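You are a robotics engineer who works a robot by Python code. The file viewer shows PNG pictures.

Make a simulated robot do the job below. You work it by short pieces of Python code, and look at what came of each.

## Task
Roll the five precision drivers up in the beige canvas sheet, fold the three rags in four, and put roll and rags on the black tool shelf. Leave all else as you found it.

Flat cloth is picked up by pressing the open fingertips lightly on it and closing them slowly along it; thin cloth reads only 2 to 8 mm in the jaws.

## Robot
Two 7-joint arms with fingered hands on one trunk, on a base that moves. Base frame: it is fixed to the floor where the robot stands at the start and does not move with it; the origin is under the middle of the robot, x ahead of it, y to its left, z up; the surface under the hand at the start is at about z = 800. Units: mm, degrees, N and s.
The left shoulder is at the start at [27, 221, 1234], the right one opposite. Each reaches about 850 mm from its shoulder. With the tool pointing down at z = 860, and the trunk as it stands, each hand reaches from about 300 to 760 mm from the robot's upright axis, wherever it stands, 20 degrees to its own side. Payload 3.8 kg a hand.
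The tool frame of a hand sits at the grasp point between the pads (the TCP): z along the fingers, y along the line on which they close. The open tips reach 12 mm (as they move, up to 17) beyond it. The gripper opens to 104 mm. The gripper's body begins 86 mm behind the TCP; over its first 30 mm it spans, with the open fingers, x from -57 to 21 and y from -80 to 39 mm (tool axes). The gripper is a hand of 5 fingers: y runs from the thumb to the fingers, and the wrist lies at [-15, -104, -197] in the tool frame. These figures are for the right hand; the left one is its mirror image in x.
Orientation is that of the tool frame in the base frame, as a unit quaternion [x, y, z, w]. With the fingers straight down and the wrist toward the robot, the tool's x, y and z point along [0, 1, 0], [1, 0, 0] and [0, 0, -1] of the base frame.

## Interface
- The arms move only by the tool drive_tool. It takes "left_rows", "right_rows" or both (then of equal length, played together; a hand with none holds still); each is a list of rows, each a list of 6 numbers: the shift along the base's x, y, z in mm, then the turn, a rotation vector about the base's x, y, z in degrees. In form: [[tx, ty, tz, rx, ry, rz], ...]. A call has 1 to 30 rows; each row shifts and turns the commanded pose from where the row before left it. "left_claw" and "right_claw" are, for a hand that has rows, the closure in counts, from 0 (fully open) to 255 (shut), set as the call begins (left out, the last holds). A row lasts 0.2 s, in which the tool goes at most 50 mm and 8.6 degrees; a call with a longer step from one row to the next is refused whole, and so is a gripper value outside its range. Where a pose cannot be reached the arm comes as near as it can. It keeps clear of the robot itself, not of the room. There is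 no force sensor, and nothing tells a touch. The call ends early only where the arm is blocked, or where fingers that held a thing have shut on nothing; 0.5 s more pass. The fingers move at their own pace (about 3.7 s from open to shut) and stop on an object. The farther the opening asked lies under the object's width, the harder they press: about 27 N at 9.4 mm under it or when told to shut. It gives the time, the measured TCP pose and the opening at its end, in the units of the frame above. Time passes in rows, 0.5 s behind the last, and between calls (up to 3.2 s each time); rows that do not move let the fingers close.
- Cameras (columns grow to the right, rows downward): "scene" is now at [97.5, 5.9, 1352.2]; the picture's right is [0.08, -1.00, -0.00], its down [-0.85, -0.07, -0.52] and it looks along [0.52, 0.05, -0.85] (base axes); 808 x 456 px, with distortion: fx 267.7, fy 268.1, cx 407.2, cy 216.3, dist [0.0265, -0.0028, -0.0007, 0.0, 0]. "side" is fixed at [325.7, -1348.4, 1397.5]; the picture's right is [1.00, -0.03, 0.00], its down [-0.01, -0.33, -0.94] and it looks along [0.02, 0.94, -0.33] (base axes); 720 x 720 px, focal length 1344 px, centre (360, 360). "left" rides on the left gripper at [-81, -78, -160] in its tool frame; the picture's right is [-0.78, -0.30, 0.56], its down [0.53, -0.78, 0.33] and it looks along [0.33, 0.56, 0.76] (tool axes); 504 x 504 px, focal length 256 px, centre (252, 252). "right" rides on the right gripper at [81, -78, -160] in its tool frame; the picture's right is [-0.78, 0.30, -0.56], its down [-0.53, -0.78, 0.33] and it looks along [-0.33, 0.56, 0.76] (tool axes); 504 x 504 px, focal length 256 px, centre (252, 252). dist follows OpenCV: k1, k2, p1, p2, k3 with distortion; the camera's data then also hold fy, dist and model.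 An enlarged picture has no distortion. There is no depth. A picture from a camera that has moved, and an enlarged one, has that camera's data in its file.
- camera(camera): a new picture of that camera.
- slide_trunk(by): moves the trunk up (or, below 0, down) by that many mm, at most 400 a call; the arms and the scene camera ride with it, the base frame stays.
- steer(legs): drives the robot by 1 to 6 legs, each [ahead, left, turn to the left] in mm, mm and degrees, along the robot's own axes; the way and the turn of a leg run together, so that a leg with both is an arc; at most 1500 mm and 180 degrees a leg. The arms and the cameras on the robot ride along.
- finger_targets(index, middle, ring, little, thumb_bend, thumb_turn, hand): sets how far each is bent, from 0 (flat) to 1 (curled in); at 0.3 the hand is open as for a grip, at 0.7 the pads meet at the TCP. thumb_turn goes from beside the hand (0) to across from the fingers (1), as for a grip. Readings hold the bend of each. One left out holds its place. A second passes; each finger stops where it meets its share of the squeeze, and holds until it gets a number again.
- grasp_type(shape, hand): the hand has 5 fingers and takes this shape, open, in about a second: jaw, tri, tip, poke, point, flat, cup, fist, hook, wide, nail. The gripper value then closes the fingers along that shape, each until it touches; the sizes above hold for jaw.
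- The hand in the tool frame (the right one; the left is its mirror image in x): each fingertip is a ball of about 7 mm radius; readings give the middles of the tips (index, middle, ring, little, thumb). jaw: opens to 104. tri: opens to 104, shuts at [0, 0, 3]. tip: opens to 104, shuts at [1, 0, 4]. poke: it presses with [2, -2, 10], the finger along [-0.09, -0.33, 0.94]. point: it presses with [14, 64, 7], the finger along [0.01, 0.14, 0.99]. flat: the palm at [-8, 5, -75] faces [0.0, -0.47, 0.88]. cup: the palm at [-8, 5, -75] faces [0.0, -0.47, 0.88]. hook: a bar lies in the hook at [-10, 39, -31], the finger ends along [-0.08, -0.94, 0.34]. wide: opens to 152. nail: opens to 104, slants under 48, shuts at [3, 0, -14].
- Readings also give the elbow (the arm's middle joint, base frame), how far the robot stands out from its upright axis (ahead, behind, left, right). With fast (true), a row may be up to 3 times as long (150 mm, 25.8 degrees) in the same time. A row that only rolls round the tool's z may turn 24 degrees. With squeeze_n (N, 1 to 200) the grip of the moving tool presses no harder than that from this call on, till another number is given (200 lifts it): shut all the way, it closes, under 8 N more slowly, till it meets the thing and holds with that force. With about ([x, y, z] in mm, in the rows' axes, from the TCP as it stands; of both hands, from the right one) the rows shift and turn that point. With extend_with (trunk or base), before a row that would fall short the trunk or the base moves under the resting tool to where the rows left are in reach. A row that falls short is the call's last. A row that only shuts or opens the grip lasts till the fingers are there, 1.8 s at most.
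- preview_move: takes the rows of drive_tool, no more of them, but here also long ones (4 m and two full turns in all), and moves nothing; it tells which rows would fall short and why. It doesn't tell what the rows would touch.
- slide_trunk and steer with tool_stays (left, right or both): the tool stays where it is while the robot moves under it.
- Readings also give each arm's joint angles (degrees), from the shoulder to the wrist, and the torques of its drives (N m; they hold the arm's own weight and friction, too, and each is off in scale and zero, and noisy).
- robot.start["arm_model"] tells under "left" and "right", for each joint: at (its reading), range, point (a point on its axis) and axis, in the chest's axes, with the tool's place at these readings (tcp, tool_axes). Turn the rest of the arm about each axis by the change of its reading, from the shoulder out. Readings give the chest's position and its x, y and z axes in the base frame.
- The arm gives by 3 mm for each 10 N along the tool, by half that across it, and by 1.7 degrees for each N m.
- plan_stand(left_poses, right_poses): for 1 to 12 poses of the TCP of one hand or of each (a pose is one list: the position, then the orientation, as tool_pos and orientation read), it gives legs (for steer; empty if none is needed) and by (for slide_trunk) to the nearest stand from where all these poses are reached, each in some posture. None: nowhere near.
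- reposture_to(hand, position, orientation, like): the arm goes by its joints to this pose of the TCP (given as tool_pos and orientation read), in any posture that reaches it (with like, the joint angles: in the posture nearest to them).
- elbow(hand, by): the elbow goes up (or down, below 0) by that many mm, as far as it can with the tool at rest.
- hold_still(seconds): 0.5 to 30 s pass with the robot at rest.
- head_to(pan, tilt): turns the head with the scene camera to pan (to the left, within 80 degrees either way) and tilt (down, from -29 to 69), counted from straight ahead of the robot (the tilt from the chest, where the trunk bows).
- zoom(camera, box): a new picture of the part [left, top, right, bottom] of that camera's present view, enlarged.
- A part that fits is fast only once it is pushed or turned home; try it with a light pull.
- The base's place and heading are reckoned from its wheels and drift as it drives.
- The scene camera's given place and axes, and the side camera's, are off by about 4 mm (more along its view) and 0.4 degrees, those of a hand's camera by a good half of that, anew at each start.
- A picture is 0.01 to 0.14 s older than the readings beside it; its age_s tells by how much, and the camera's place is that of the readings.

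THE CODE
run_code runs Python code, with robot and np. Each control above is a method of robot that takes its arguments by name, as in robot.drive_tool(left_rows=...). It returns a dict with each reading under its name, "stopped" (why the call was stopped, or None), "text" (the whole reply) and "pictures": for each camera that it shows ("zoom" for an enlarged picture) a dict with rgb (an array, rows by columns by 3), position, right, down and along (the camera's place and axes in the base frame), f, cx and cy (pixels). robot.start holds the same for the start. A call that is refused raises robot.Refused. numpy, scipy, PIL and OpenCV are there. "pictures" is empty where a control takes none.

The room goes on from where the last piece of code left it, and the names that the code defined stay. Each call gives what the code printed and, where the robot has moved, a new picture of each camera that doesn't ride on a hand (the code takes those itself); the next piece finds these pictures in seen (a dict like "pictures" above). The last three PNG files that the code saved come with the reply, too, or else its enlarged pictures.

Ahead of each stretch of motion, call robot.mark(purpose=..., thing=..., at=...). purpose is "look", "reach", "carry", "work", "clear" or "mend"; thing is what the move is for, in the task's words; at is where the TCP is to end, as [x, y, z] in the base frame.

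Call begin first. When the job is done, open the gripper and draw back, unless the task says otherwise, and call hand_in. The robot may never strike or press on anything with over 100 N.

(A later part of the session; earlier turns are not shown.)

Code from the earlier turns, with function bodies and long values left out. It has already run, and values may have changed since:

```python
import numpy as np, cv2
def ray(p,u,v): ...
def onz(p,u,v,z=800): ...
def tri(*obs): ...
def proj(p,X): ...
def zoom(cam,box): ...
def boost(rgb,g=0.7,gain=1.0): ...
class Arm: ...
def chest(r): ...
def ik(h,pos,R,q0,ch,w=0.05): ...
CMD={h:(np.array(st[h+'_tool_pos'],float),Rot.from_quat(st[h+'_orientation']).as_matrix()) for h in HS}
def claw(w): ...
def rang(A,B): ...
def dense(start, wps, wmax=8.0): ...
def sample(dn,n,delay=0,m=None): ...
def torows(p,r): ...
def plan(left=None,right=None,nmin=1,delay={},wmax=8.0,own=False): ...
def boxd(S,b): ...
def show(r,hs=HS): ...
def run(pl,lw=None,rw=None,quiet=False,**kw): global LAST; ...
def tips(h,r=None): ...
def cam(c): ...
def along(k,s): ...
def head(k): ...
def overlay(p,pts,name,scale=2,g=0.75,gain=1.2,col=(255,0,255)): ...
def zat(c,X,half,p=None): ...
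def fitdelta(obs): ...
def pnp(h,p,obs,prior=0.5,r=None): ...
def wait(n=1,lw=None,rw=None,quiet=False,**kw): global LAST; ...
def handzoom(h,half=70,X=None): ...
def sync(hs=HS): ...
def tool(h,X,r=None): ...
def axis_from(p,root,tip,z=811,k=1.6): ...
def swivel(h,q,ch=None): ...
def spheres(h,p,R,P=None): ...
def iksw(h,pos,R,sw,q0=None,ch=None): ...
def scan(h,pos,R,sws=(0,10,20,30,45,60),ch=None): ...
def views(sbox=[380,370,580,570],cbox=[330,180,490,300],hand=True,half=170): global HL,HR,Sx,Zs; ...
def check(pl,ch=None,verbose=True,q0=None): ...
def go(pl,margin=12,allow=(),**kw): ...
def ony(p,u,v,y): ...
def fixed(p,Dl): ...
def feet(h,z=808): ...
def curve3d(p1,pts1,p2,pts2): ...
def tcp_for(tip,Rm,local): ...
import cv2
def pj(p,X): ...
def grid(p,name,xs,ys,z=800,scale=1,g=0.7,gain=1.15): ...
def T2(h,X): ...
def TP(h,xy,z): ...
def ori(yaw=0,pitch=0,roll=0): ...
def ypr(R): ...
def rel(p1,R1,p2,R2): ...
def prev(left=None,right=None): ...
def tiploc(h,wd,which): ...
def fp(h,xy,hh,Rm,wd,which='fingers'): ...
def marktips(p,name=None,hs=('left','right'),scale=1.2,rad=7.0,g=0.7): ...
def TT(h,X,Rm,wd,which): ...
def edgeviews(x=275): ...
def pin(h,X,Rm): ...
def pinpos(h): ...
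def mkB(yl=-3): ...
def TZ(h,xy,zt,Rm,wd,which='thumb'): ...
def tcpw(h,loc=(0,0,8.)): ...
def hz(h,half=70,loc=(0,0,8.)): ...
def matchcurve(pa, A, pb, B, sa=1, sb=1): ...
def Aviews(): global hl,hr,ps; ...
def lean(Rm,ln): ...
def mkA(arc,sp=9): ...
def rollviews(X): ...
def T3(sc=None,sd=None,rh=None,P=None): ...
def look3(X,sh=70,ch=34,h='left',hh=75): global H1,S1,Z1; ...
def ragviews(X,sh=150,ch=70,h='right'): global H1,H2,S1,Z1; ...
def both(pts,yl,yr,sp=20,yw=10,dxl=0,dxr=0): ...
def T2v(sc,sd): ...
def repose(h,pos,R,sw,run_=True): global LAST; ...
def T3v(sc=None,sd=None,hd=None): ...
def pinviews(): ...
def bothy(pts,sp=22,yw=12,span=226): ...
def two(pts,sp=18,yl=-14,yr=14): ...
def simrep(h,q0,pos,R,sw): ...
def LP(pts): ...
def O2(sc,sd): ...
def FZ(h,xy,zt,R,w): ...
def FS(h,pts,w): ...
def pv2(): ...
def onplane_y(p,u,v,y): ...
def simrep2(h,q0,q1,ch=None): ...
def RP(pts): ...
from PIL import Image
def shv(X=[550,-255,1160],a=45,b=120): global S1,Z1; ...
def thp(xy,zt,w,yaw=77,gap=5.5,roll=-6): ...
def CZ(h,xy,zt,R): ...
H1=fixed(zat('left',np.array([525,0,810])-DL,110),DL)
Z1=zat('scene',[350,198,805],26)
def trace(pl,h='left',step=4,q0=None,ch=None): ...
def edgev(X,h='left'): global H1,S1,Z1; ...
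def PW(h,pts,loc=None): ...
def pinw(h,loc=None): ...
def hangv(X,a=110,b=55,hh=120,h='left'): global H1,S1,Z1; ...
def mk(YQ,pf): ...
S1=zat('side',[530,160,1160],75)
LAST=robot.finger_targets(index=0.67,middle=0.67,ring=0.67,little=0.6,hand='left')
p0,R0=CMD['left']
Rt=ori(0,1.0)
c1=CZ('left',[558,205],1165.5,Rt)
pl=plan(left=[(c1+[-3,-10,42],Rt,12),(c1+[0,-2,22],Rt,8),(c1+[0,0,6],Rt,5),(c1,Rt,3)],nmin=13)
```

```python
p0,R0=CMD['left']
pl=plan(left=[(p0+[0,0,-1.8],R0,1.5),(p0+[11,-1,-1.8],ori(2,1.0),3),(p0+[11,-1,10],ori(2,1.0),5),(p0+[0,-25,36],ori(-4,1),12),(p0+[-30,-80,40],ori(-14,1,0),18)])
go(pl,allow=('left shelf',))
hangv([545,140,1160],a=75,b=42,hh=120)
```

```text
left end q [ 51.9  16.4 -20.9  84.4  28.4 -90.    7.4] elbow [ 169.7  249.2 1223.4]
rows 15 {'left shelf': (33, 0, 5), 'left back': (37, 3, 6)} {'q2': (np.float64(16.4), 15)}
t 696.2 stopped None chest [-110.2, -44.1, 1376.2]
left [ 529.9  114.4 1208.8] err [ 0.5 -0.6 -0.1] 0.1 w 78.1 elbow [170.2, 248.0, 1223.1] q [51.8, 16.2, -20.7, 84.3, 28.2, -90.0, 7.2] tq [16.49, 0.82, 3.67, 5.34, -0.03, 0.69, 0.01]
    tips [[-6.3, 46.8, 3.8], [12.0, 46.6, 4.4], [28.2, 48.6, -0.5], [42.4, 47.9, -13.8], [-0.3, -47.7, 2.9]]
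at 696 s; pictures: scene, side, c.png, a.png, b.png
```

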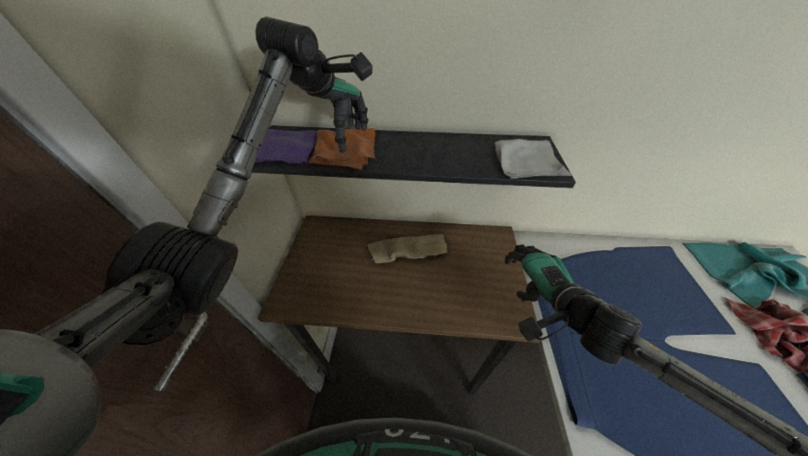

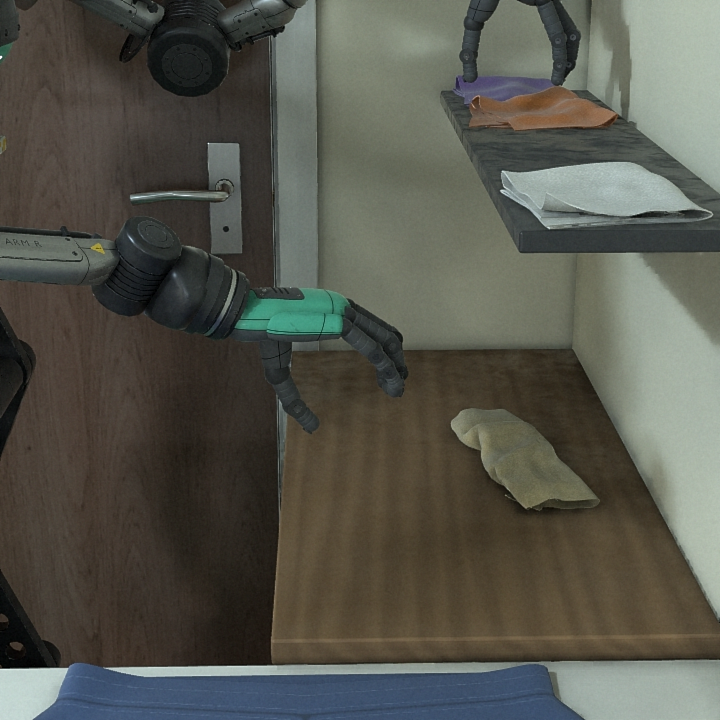

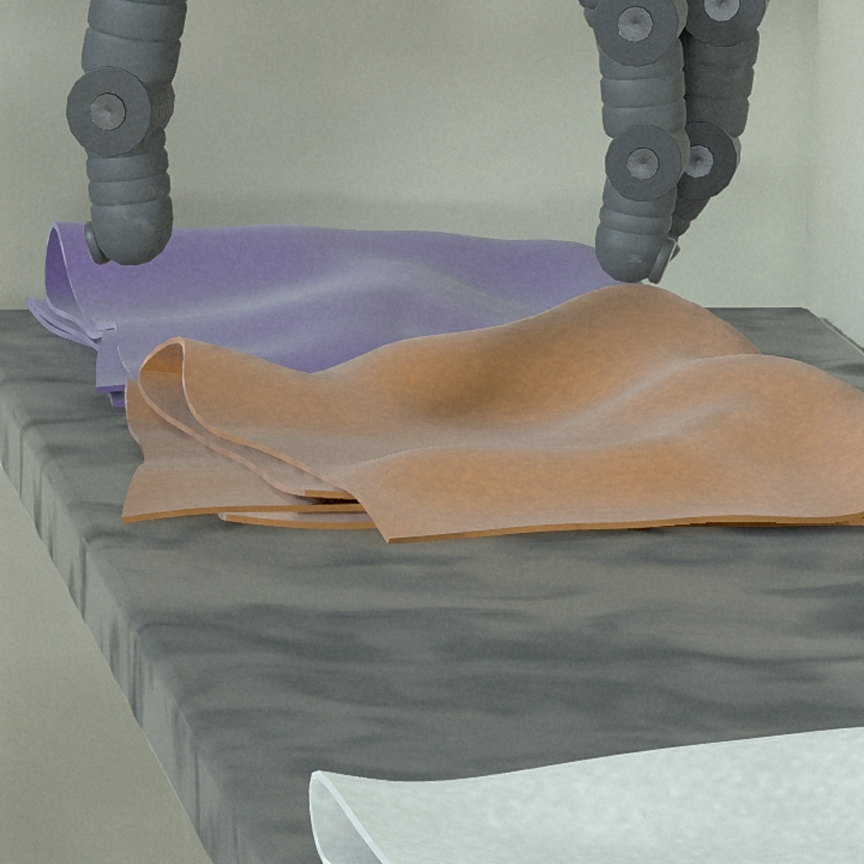

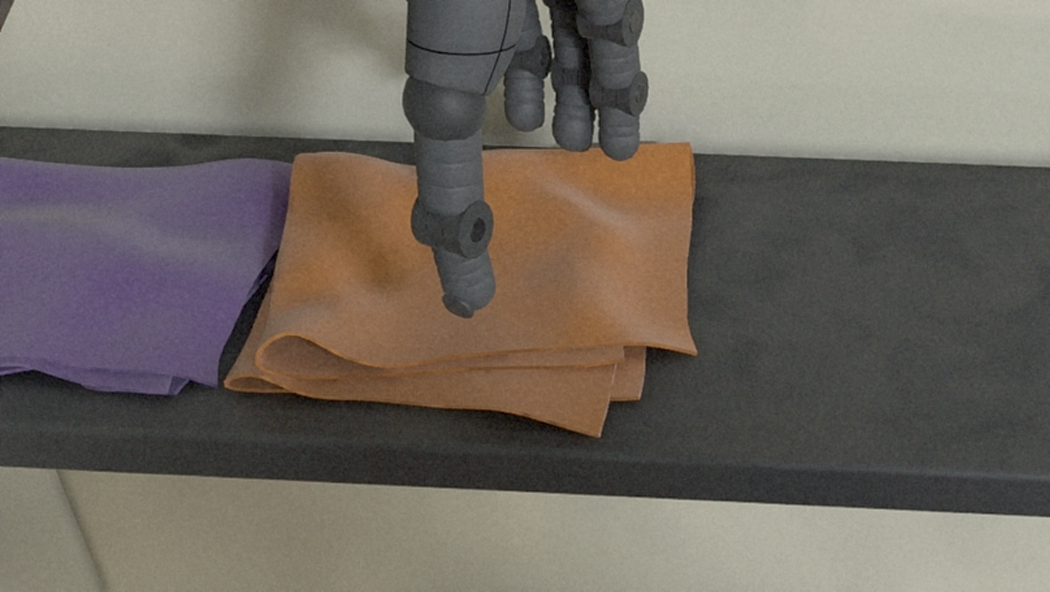

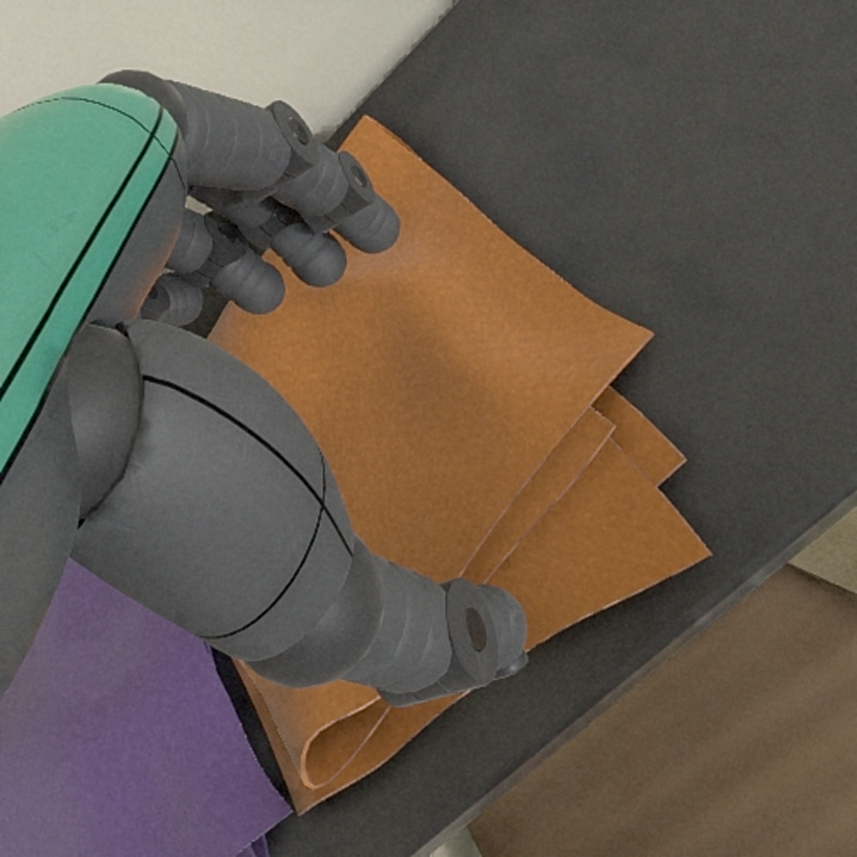

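```python
for nm,a,b,c in [('top',(696,354),(653,334),(390,541)),('L3',(625,359),(614,429),(305,494)),('L1',(641,399),(686,460),(222,519)),('L2',(601,436),(710,552),(122,519))]:
    print(nm,tri((Z1,a[0]/1.3,a[1]/1.3),(S1,c[0]/1.2,c[1]/1.2)),onz(H1,b[0]/1.7,b[1]/1.7,1150))
for nm,uv,z in [('top edge',(688,320),1150),('top edge',(688,270),1151),('L1 edge',(646,348),1149),('L2 edge',(615,366),1151)]:
    print(nm,onz(Z1,uv[0]/1.3,uv[1]/1.3,z))
print(tips('left'))
print('index',tri((Z1,620/1.3,140/1.3),(S1,633/1.2,246/1.2)),'thumb',tri((Z1,473/1.3,290/1.3),(S1,136/1.2,230/1.2)))
```

```text
top (array([ 529.3,   79.6, 1149.8]), [0.2, 0.2]) [ 526.5   81.7 1150. ]
L3 (array([ 516.1,  100.4, 1155.3]), [0.5, 0.5]) [ 515.5  104.  1150. ]
L1 (array([ 499.6,   92.5, 1151.9]), [0.3, 0.3]) [ 498.9   95.8 1150. ]
L2 (array([ 481.8,  102.2, 1150.1]), [0.1, 0.1]) [ 481.   104.9 1150. ]
top edge [ 549.3   85.6 1150. ]
top edge [ 578.9   90.4 1151. ]
L1 edge [ 533.1   97.3 1149. ]
L2 edge [ 519.   104.8 1151. ]
[[ 573.8   96.9 1205.8]
 [ 578.1  114.7 1205.2]
 [ 583.9  130.  1210.1]
 [ 586.4  144.  1223.4]
 [ 483.6  125.7 1205.1]]
index (array([ 576.9,  108.5, 1199.9]), [0.4, 0.4]) thumb (array([ 486.4,  136.1, 1198.9]), [0.3, 0.3])
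at 696 s; pictures: none, as the robot has not moved
```

```python
wt=44;DX=np.array([-4.5,-1.0])
ind=np.array([-6.2,wt/2+6.6,4.4]);thl=np.array([-0.5,-wt/2-8,2.8])
for p in np.arange(2,6,0.1):
    Rt=ori(-11,p,19)
    if (Rt@(ind-thl))[2]>=0.3: break
print(p,Rt@(ind-thl),Rt@(np.array([10.5,wt/2+7,4.3])-thl))
a=tcp_for(np.r_[T2('left',[*(np.array([490,108.5])+DX),0])[:2],1159.9],Rt,thl)
robot.mark(purpose='mend',thing='orange rag: bring its corners together',at=[float(v) for v in a])
pl=plan(left=[(a+[2,2,24],Rt,6),(a+[0,0,8],Rt,5),(a,Rt,3)],nmin=12)
go(pl,lw=wt,allow=('left shelf',))
print(tips('left'),LAST['left_bend'])
hangv([530,110,1160],a=55,b=36,hh=100)
```

```text
3.8000000000000016 [ 56.3 -17.2   0.3] [59.7 -1.8  5.9]
left end q [ 47.4  16.4 -35.3  91.5   9.9 -88.8  13.8] elbow [ 156.2  242.8 1201.4]
rows 13 {'left shelf': (28, 0, 13)} {'q2': (np.float64(16.0), 6)}
t 699.3 stopped None chest [-111.1, -44.3, 1376.2]
left [ 516.9   89.6 1167.8] err [ 0.9 -1.2  3.2] 0.5 w 44.4 elbow [158.0, 240.9, 1204.0] q [48.0, 16.0, -34.9, 90.8, 10.3, -89.1, 13.4] tq [12.23, 0.91, 3.5, 3.81, -0.15, 0.19, -0.01]
    tips [[-5.9, 28.3, 3.9], [10.7, 29.3, 3.8], [27.6, 30.2, 0.0], [42.8, 31.2, -11.6], [1.7, -30.3, 2.8]]
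[[ 543.9   79.3 1163.9]
 [ 547.9   94.4 1169.3]
 [ 551.4  108.8 1178.4]
 [ 553.8  119.3 1194.2]
 [ 488.    98.5 1163.9]] [0.53, 0.53, 0.53, 0.53, 0.53, 1.0]
at 699 s; pictures: scene, side, c.png, a.png, b.png
```

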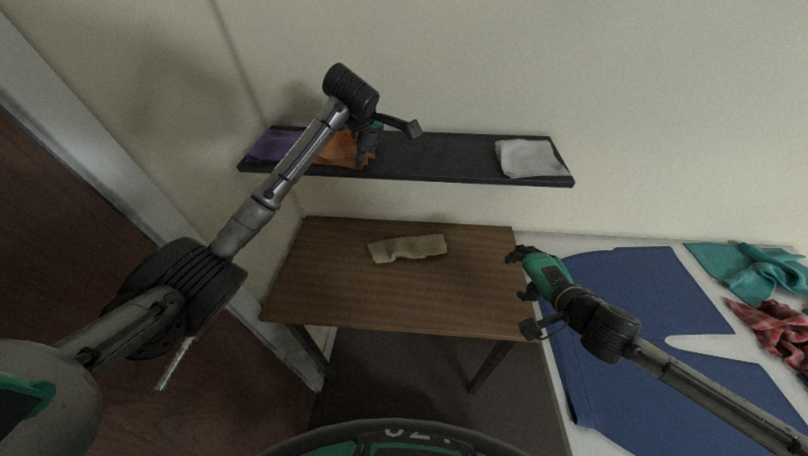

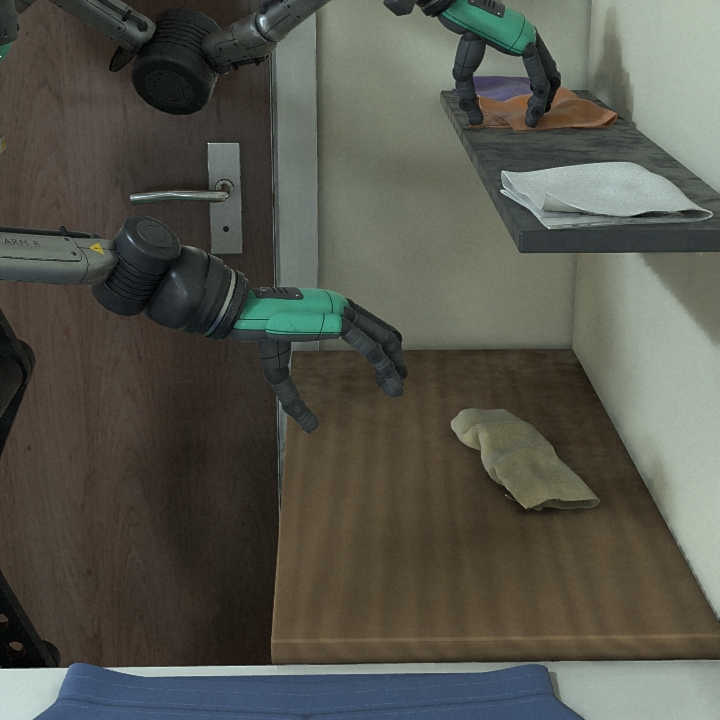

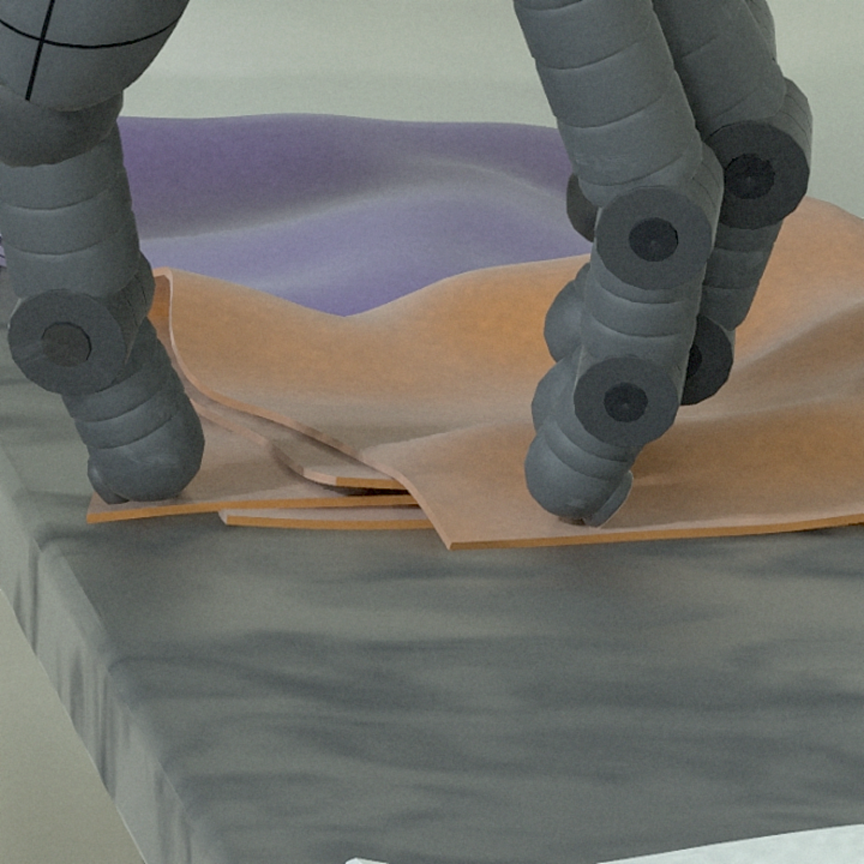

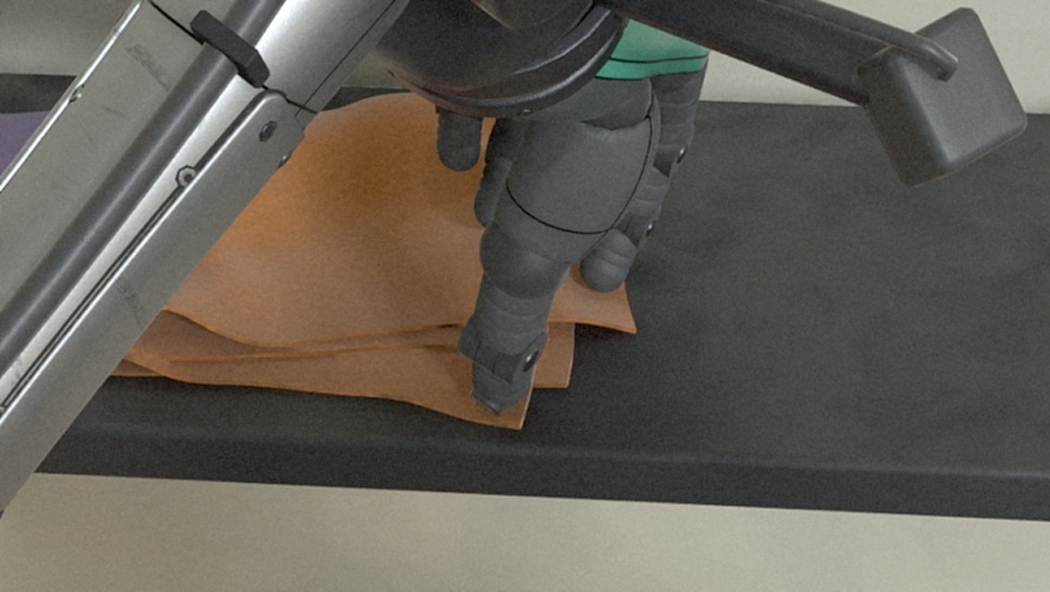

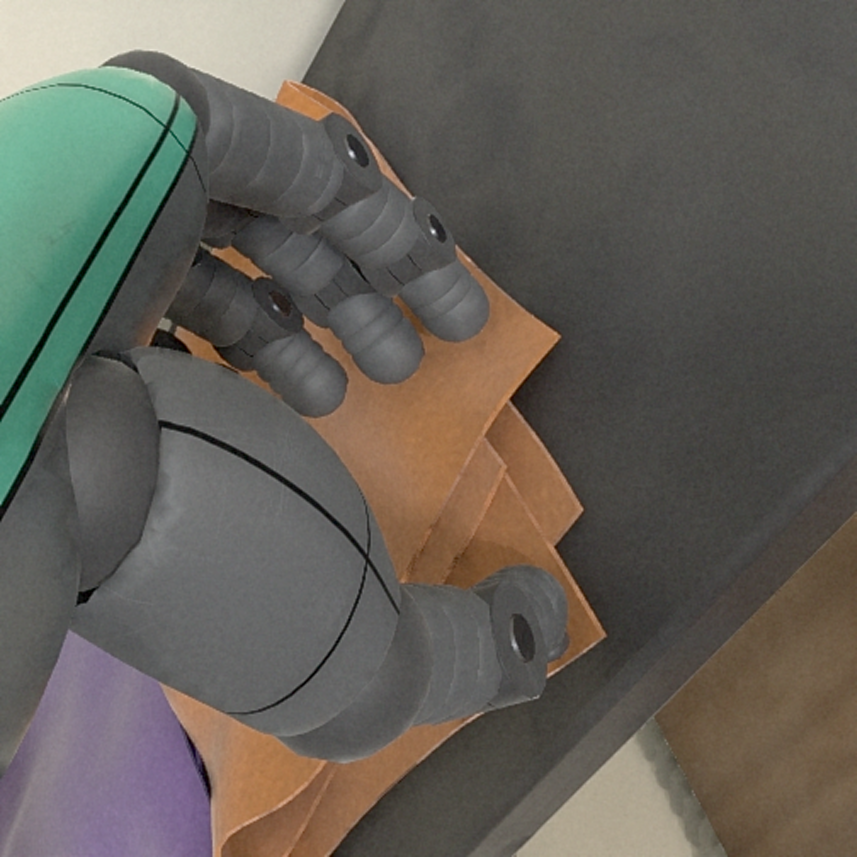

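```python
LAST=robot.finger_targets(index=0.75,middle=0.72,ring=0.66,hand='left')
print(tips('left'),LAST['left_bend'],LAST['left_tool_pos'])
hangv([530,110,1160],a=55,b=36,hh=100)
```

```text
[[ 517.2   83.3 1166.4]
 [ 523.7   99.9 1170.5]
 [ 534.8  112.7 1177.5]
 [ 553.8  119.5 1193.9]
 [ 487.9   98.8 1163.8]] [0.73, 0.71, 0.66, 0.53, 0.57, 1.0] [516.8, 89.9, 1167.6]
at 701 s; pictures: scene, side, c.png, a.png, b.png
```

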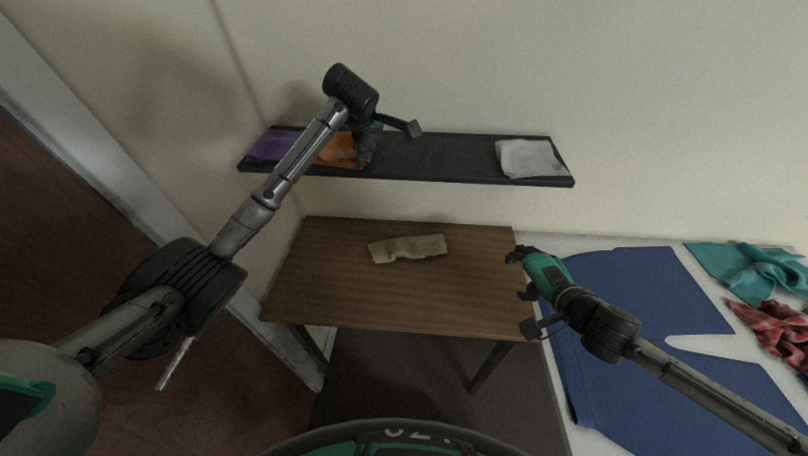

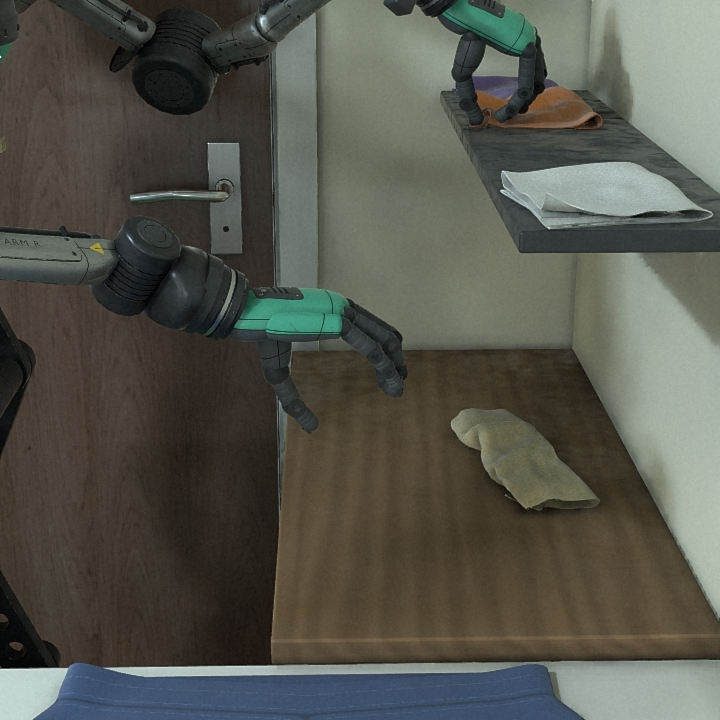

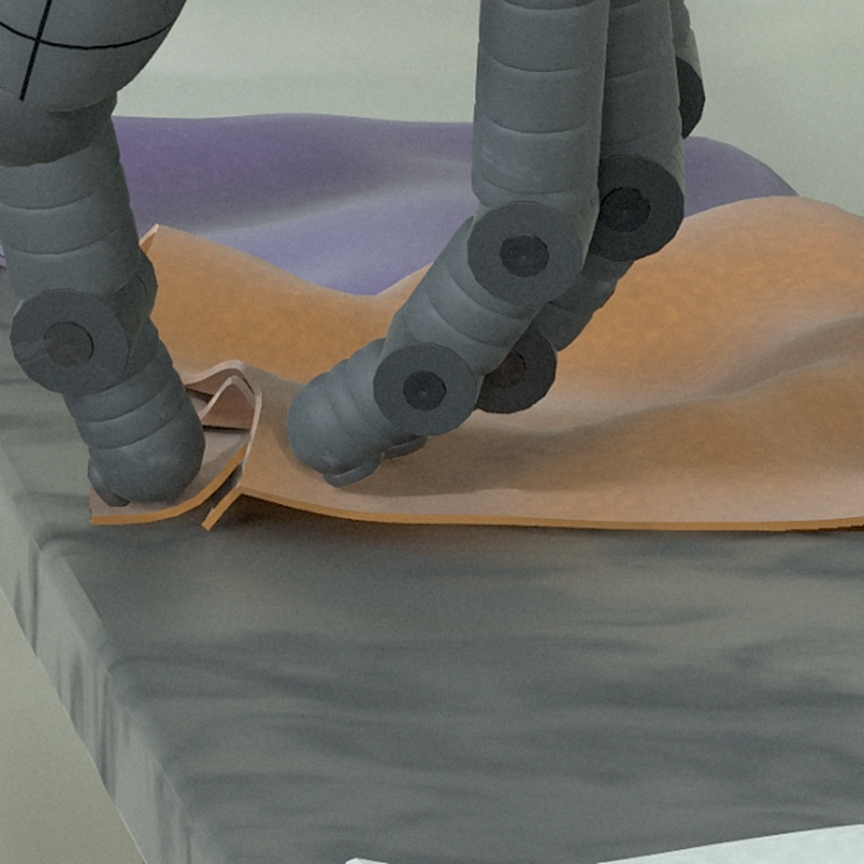

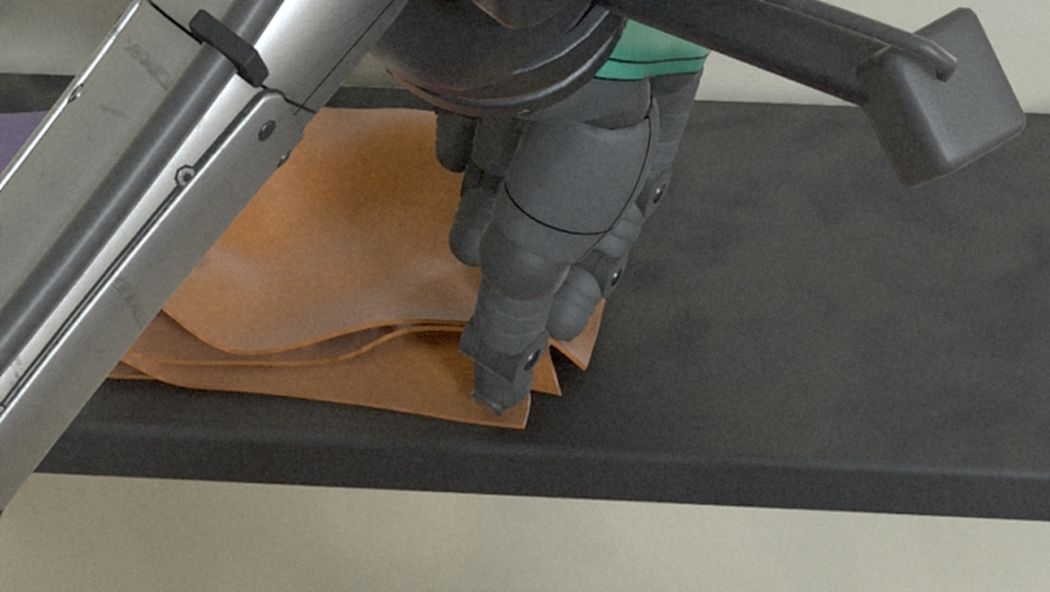

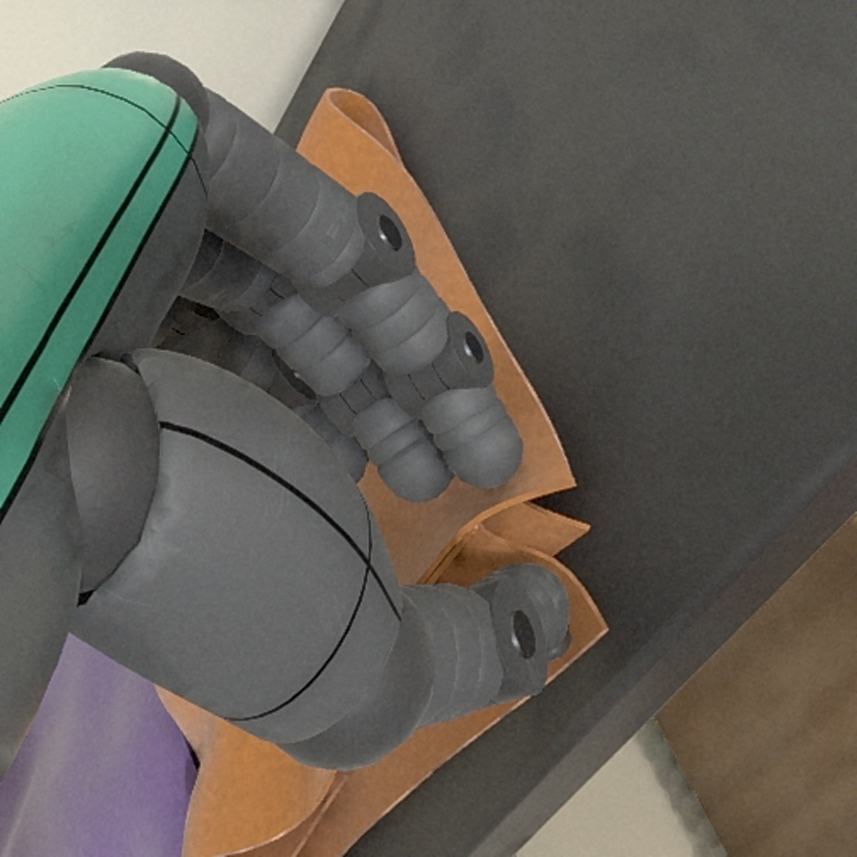

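```python
p0,R0=CMD['left']
th0=p0+R0@thl
R1=ori(-11,22,12)
p1=tcp_for(th0+[0,0,1.0],R1,thl)
robot.mark(purpose='clear',thing='orange rag',at=[float(v) for v in p1+[-40,0,40]])
pl=plan(left=[(p1,R1,3),(p1+[0,0,14],R1,6),(p1+[-40,-4,42],ori(-10,26,0),16)])
go(pl,allow=('left shelf',))
hangv([555,150,1160],a=85,b=42,hh=120)
```

```text
left end q [ 28.7  24.5 -21.8 117.8  14.6 -72.9  23.8] elbow [  83.2  287.9 1152.7]
rows 11 {'left shelf': (30, 13, 1), 'left leftwall': (41, 16, 11)} {'q2': (np.float64(16.3), 0)}
t 703.6 stopped None chest [-110.4, -43.9, 1377.4]
left [ 474.    85.7 1216.3] err [ 1.2 -0.3 -0.2] 0.2 w 13.0 elbow [84.0, 292.1, 1156.0] q [29.1, 25.4, -22.4, 117.6, 15.1, -72.5, 24.3] tq [12.35, 2.11, 4.41, 4.87, -0.25, 0.91, -0.08]
    tips [[-5.2, -4.6, -3.8], [11.1, 3.0, 1.2], [27.7, 13.2, -0.4], [42.8, 31.2, -11.6], [-1.0, -31.1, 2.7]]
at 704 s; pictures: scene, side, c.png, a.png, b.png
```

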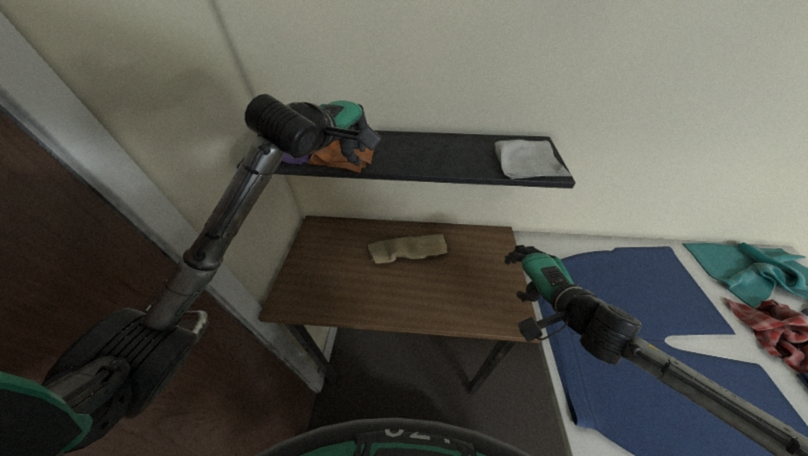

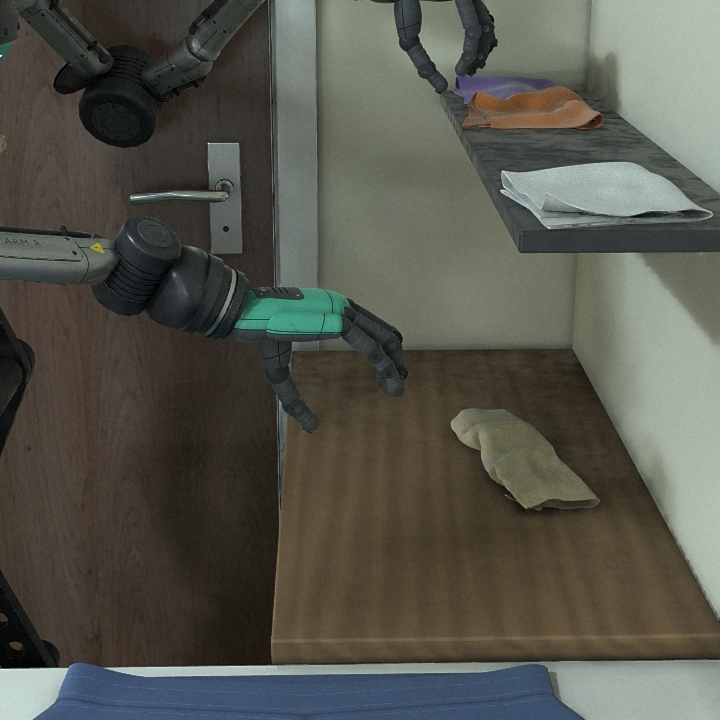

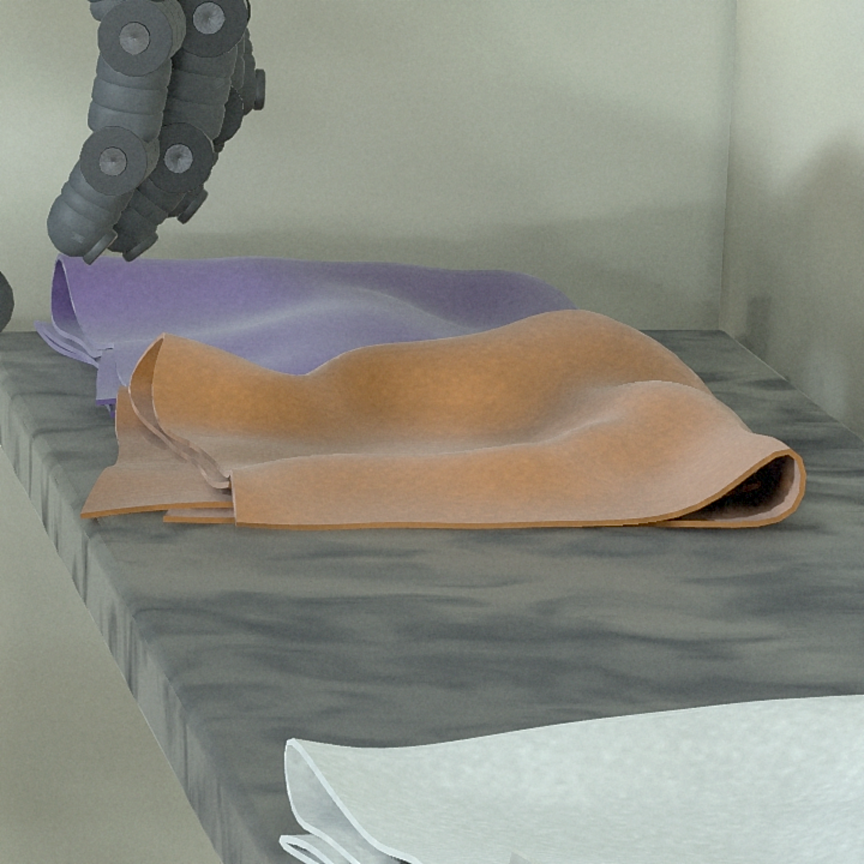

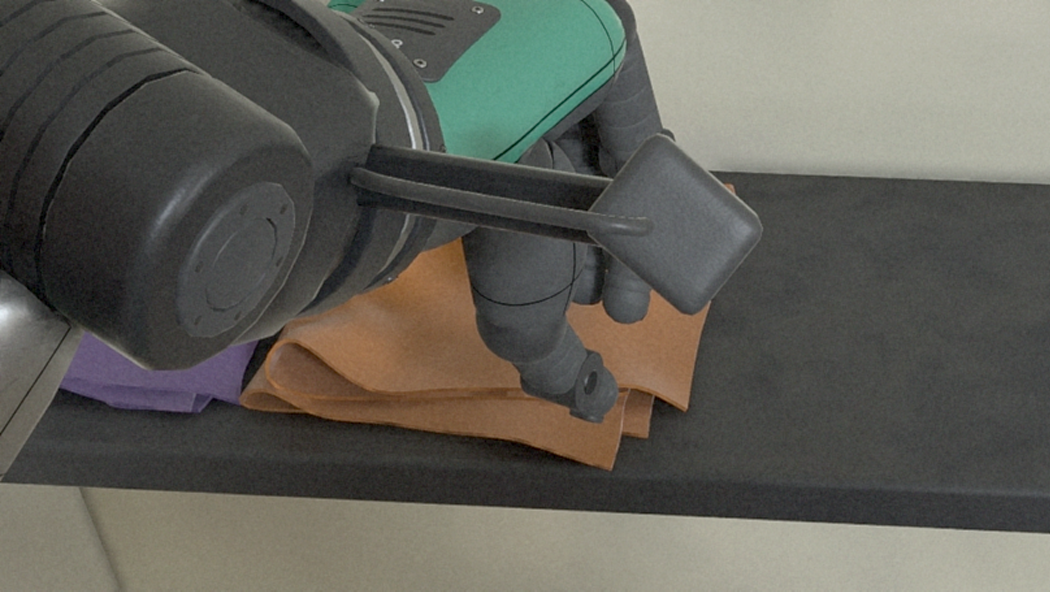

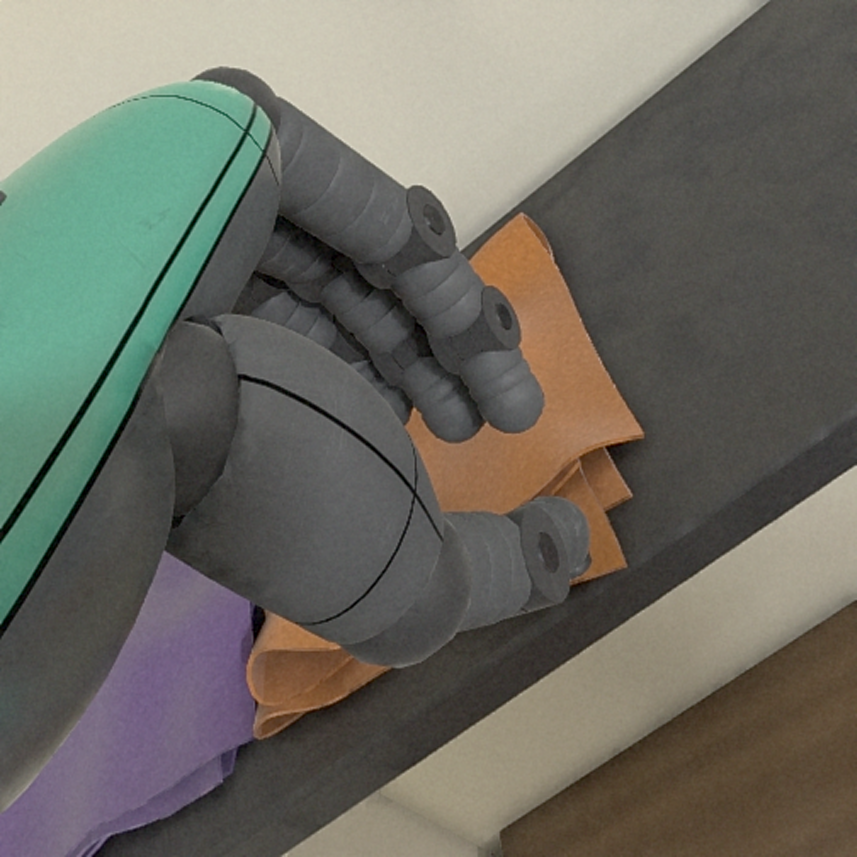

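```python
print(swivel('left',np.array(LAST['left_joint angles'])),swivel('right',np.array(LAST['right_joint angles'])))
Lw=[(np.array([415,80,1195.]),ori(-4,26),26),(np.array([395,85,1090.]),ori(0,24),34),(np.array([430,100,945.]),ori(4,18),34)]
Rw=[(np.array([420,-190,965.]),ori(12,20),20),(np.array([480,-150,940.]),ori(12,18),20)]
pl=plan(left=Lw,right=Rw);check(pl);trace(pl,step=2)
```

```text
(np.float64(32.2), 373, array([  84.4,  292. , 1156.2])) (np.float64(71.7), 365, array([ -73.3, -508.3, 1213.4]))
left end q [  6.2  21.6 -30.7 100.1 -16.4 -51.8  48.7] elbow [ -15.   270.4 1104.8]
right end q [ 25.8  29.1 -48.6  86.7   2.1 -39.   45.7] elbow [  62.2 -387.8 1146.6]
rows 12 {'left leftwall': (31, 16, 6), 'left lever': (43, 16, 4), 'hands': (47, (14, 14), 12)} {'q2': (np.float64(21.6), 12)}
0 [ 473.   86. 1217.] E [  84.  292. 1155.] q [ 29.  25. -22. 118.  15. -73.  25.] sw 32
2 [ 438.   82. 1209.] E [  63.  293. 1143.] q [ 24.  26. -23. 125.   9. -77.  29.] sw 32
4 [ 405.   81. 1171.] E [  26.  295. 1126.] q [ 15.  26. -26. 130.  -1. -77.  35.] sw 31
6 [ 396.   84. 1110.] E [ -10.  298. 1117.] q [  7.  27. -28. 128.  -8. -70.  40.] sw 30
8 [ 398.   88. 1048.] E [ -28.  294. 1112.] q [  4.  26. -29. 121. -13. -63.  44.] sw 29
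10 [412.  95. 988.] E [ -27.  283. 1107.] q [  4.  24. -30. 110. -15. -57.  47.] sw 29
12 [430. 100. 945.] E [ -15.  270. 1105.] q [  6.  22. -31. 100. -16. -52.  49.] sw 28
at 704 s; pictures: none, as the robot has not moved
```

```python
import inspect
show(LAST)
Image.fromarray(np.vstack([cv2.resize(cam('scene')['rgb'],None,fx=1.5,fy=1.5)])).save('a.png')
Z1=zat('scene',(535,0,820),48); marktips(Z1,'b.png',hs=(),scale=1.6)
S1=zat('side',(535,0,820),75); marktips(S1,'c.png',hs=())
print(LAST['text'][:1500])
```

```text
t 703.6 stopped None chest [-110.4, -43.9, 1377.4]
left [ 474.    85.7 1216.3] err [ 1.2 -0.3 -0.2] 0.2 w 13.0 elbow [84.0, 292.1, 1156.0] q [29.1, 25.4, -22.4, 117.6, 15.1, -72.5, 24.3] tq [12.35, 2.11, 4.41, 4.87, -0.25, 0.91, -0.08]
    tips [[-5.2, -4.6, -3.8], [11.1, 3.0, 1.2], [27.7, 13.2, -0.4], [42.8, 31.2, -11.6], [-1.0, -31.1, 2.7]]
right [ 345.8 -260.3  979.6] err [ 0.8 -0.3 -0.4] 0.2 w 59.4 elbow [-73.0, -507.9, 1213.0] q [-9.8, 59.1, -28.9, 119.5, -13.7, -29.0, 66.0] tq [6.94, 6.31, 6.93, 5.15, -0.29, 0.52, 0.03]
    tips [[5.3, 37.3, 3.5], [-11.2, 37.3, 4.5], [-27.9, 36.6, -0.1], [-43.1, 39.2, -12.8], [0.1, -38.2, 3.1]]
time: 703.6
left_tool_pos: [474.0, 85.7, 1216.3]
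left_orientation: [0.748, 0.625, 0.144, 0.172]
left_grip_width: 13.0
left_shape: fingers
left_bend: [0.75, 0.72, 0.66, 0.53, 0.55, 1.0]
left_fingertips: [[-5.2, -4.6, -3.8], [11.1, 3.0, 1.2], [27.7, 13.2, -0.4], [42.8, 31.2, -11.6], [-1.0, -31.1, 2.7]]
left_joint angles: [29.1, 25.4, -22.4, 117.6, 15.1, -72.5, 24.3]
left_joint torques: [12.35, 2.11, 4.41, 4.87, -0.25, 0.91, -0.08]
left_elbow: [84.0, 292.1, 1156.0]
right_tool_pos: [345.8, -260.3, 979.6]
right_orientation: [0.601, 0.769, 0.17, 0.135]
right_grip_width: 59.4
right_shape: jaw
right_bend: [0.47, 0.47, 0.47, 0.47, 0.47, 1.0]
right_fingertips: [[5.3, 37.3, 3.5], [-11.2, 37.3, 4.5], [-27.9, 36.6, -0.1], [-43.1, 39.2, -12.8], [0.1, -38.2, 3.1]]
right_joint angles: [-9.8, 59.1, -28.9, 119.5, -13.7, -29.0, 66.0]
right_joint torques: [6.94, 6.31, 6.93, 5.15, -0.29, 0.52, 0.03]
right_elbow: [-73.0, -507.9, 1213.0]
left joints allow a turn about the tool's z of: [210.0, -100.0]
trunk travel left (down, up): [-447.0, 9.0]
robot x, y, heading: [-77.4, -45.9, -0.1]
stands out: [590.0, 370.0, 410.0, 540.0]
chest position: [-110.4, -43.9, 1377.4]
chest axes: [[1.0, -0.0014, -0.0005], [0.0014, 1.0, 0.0], [0.0005, 0.0, 1.0]]
head pan, tilt: [4.6, 46.1]
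at 704 s; pictures: a.png, b.png, c.png
```

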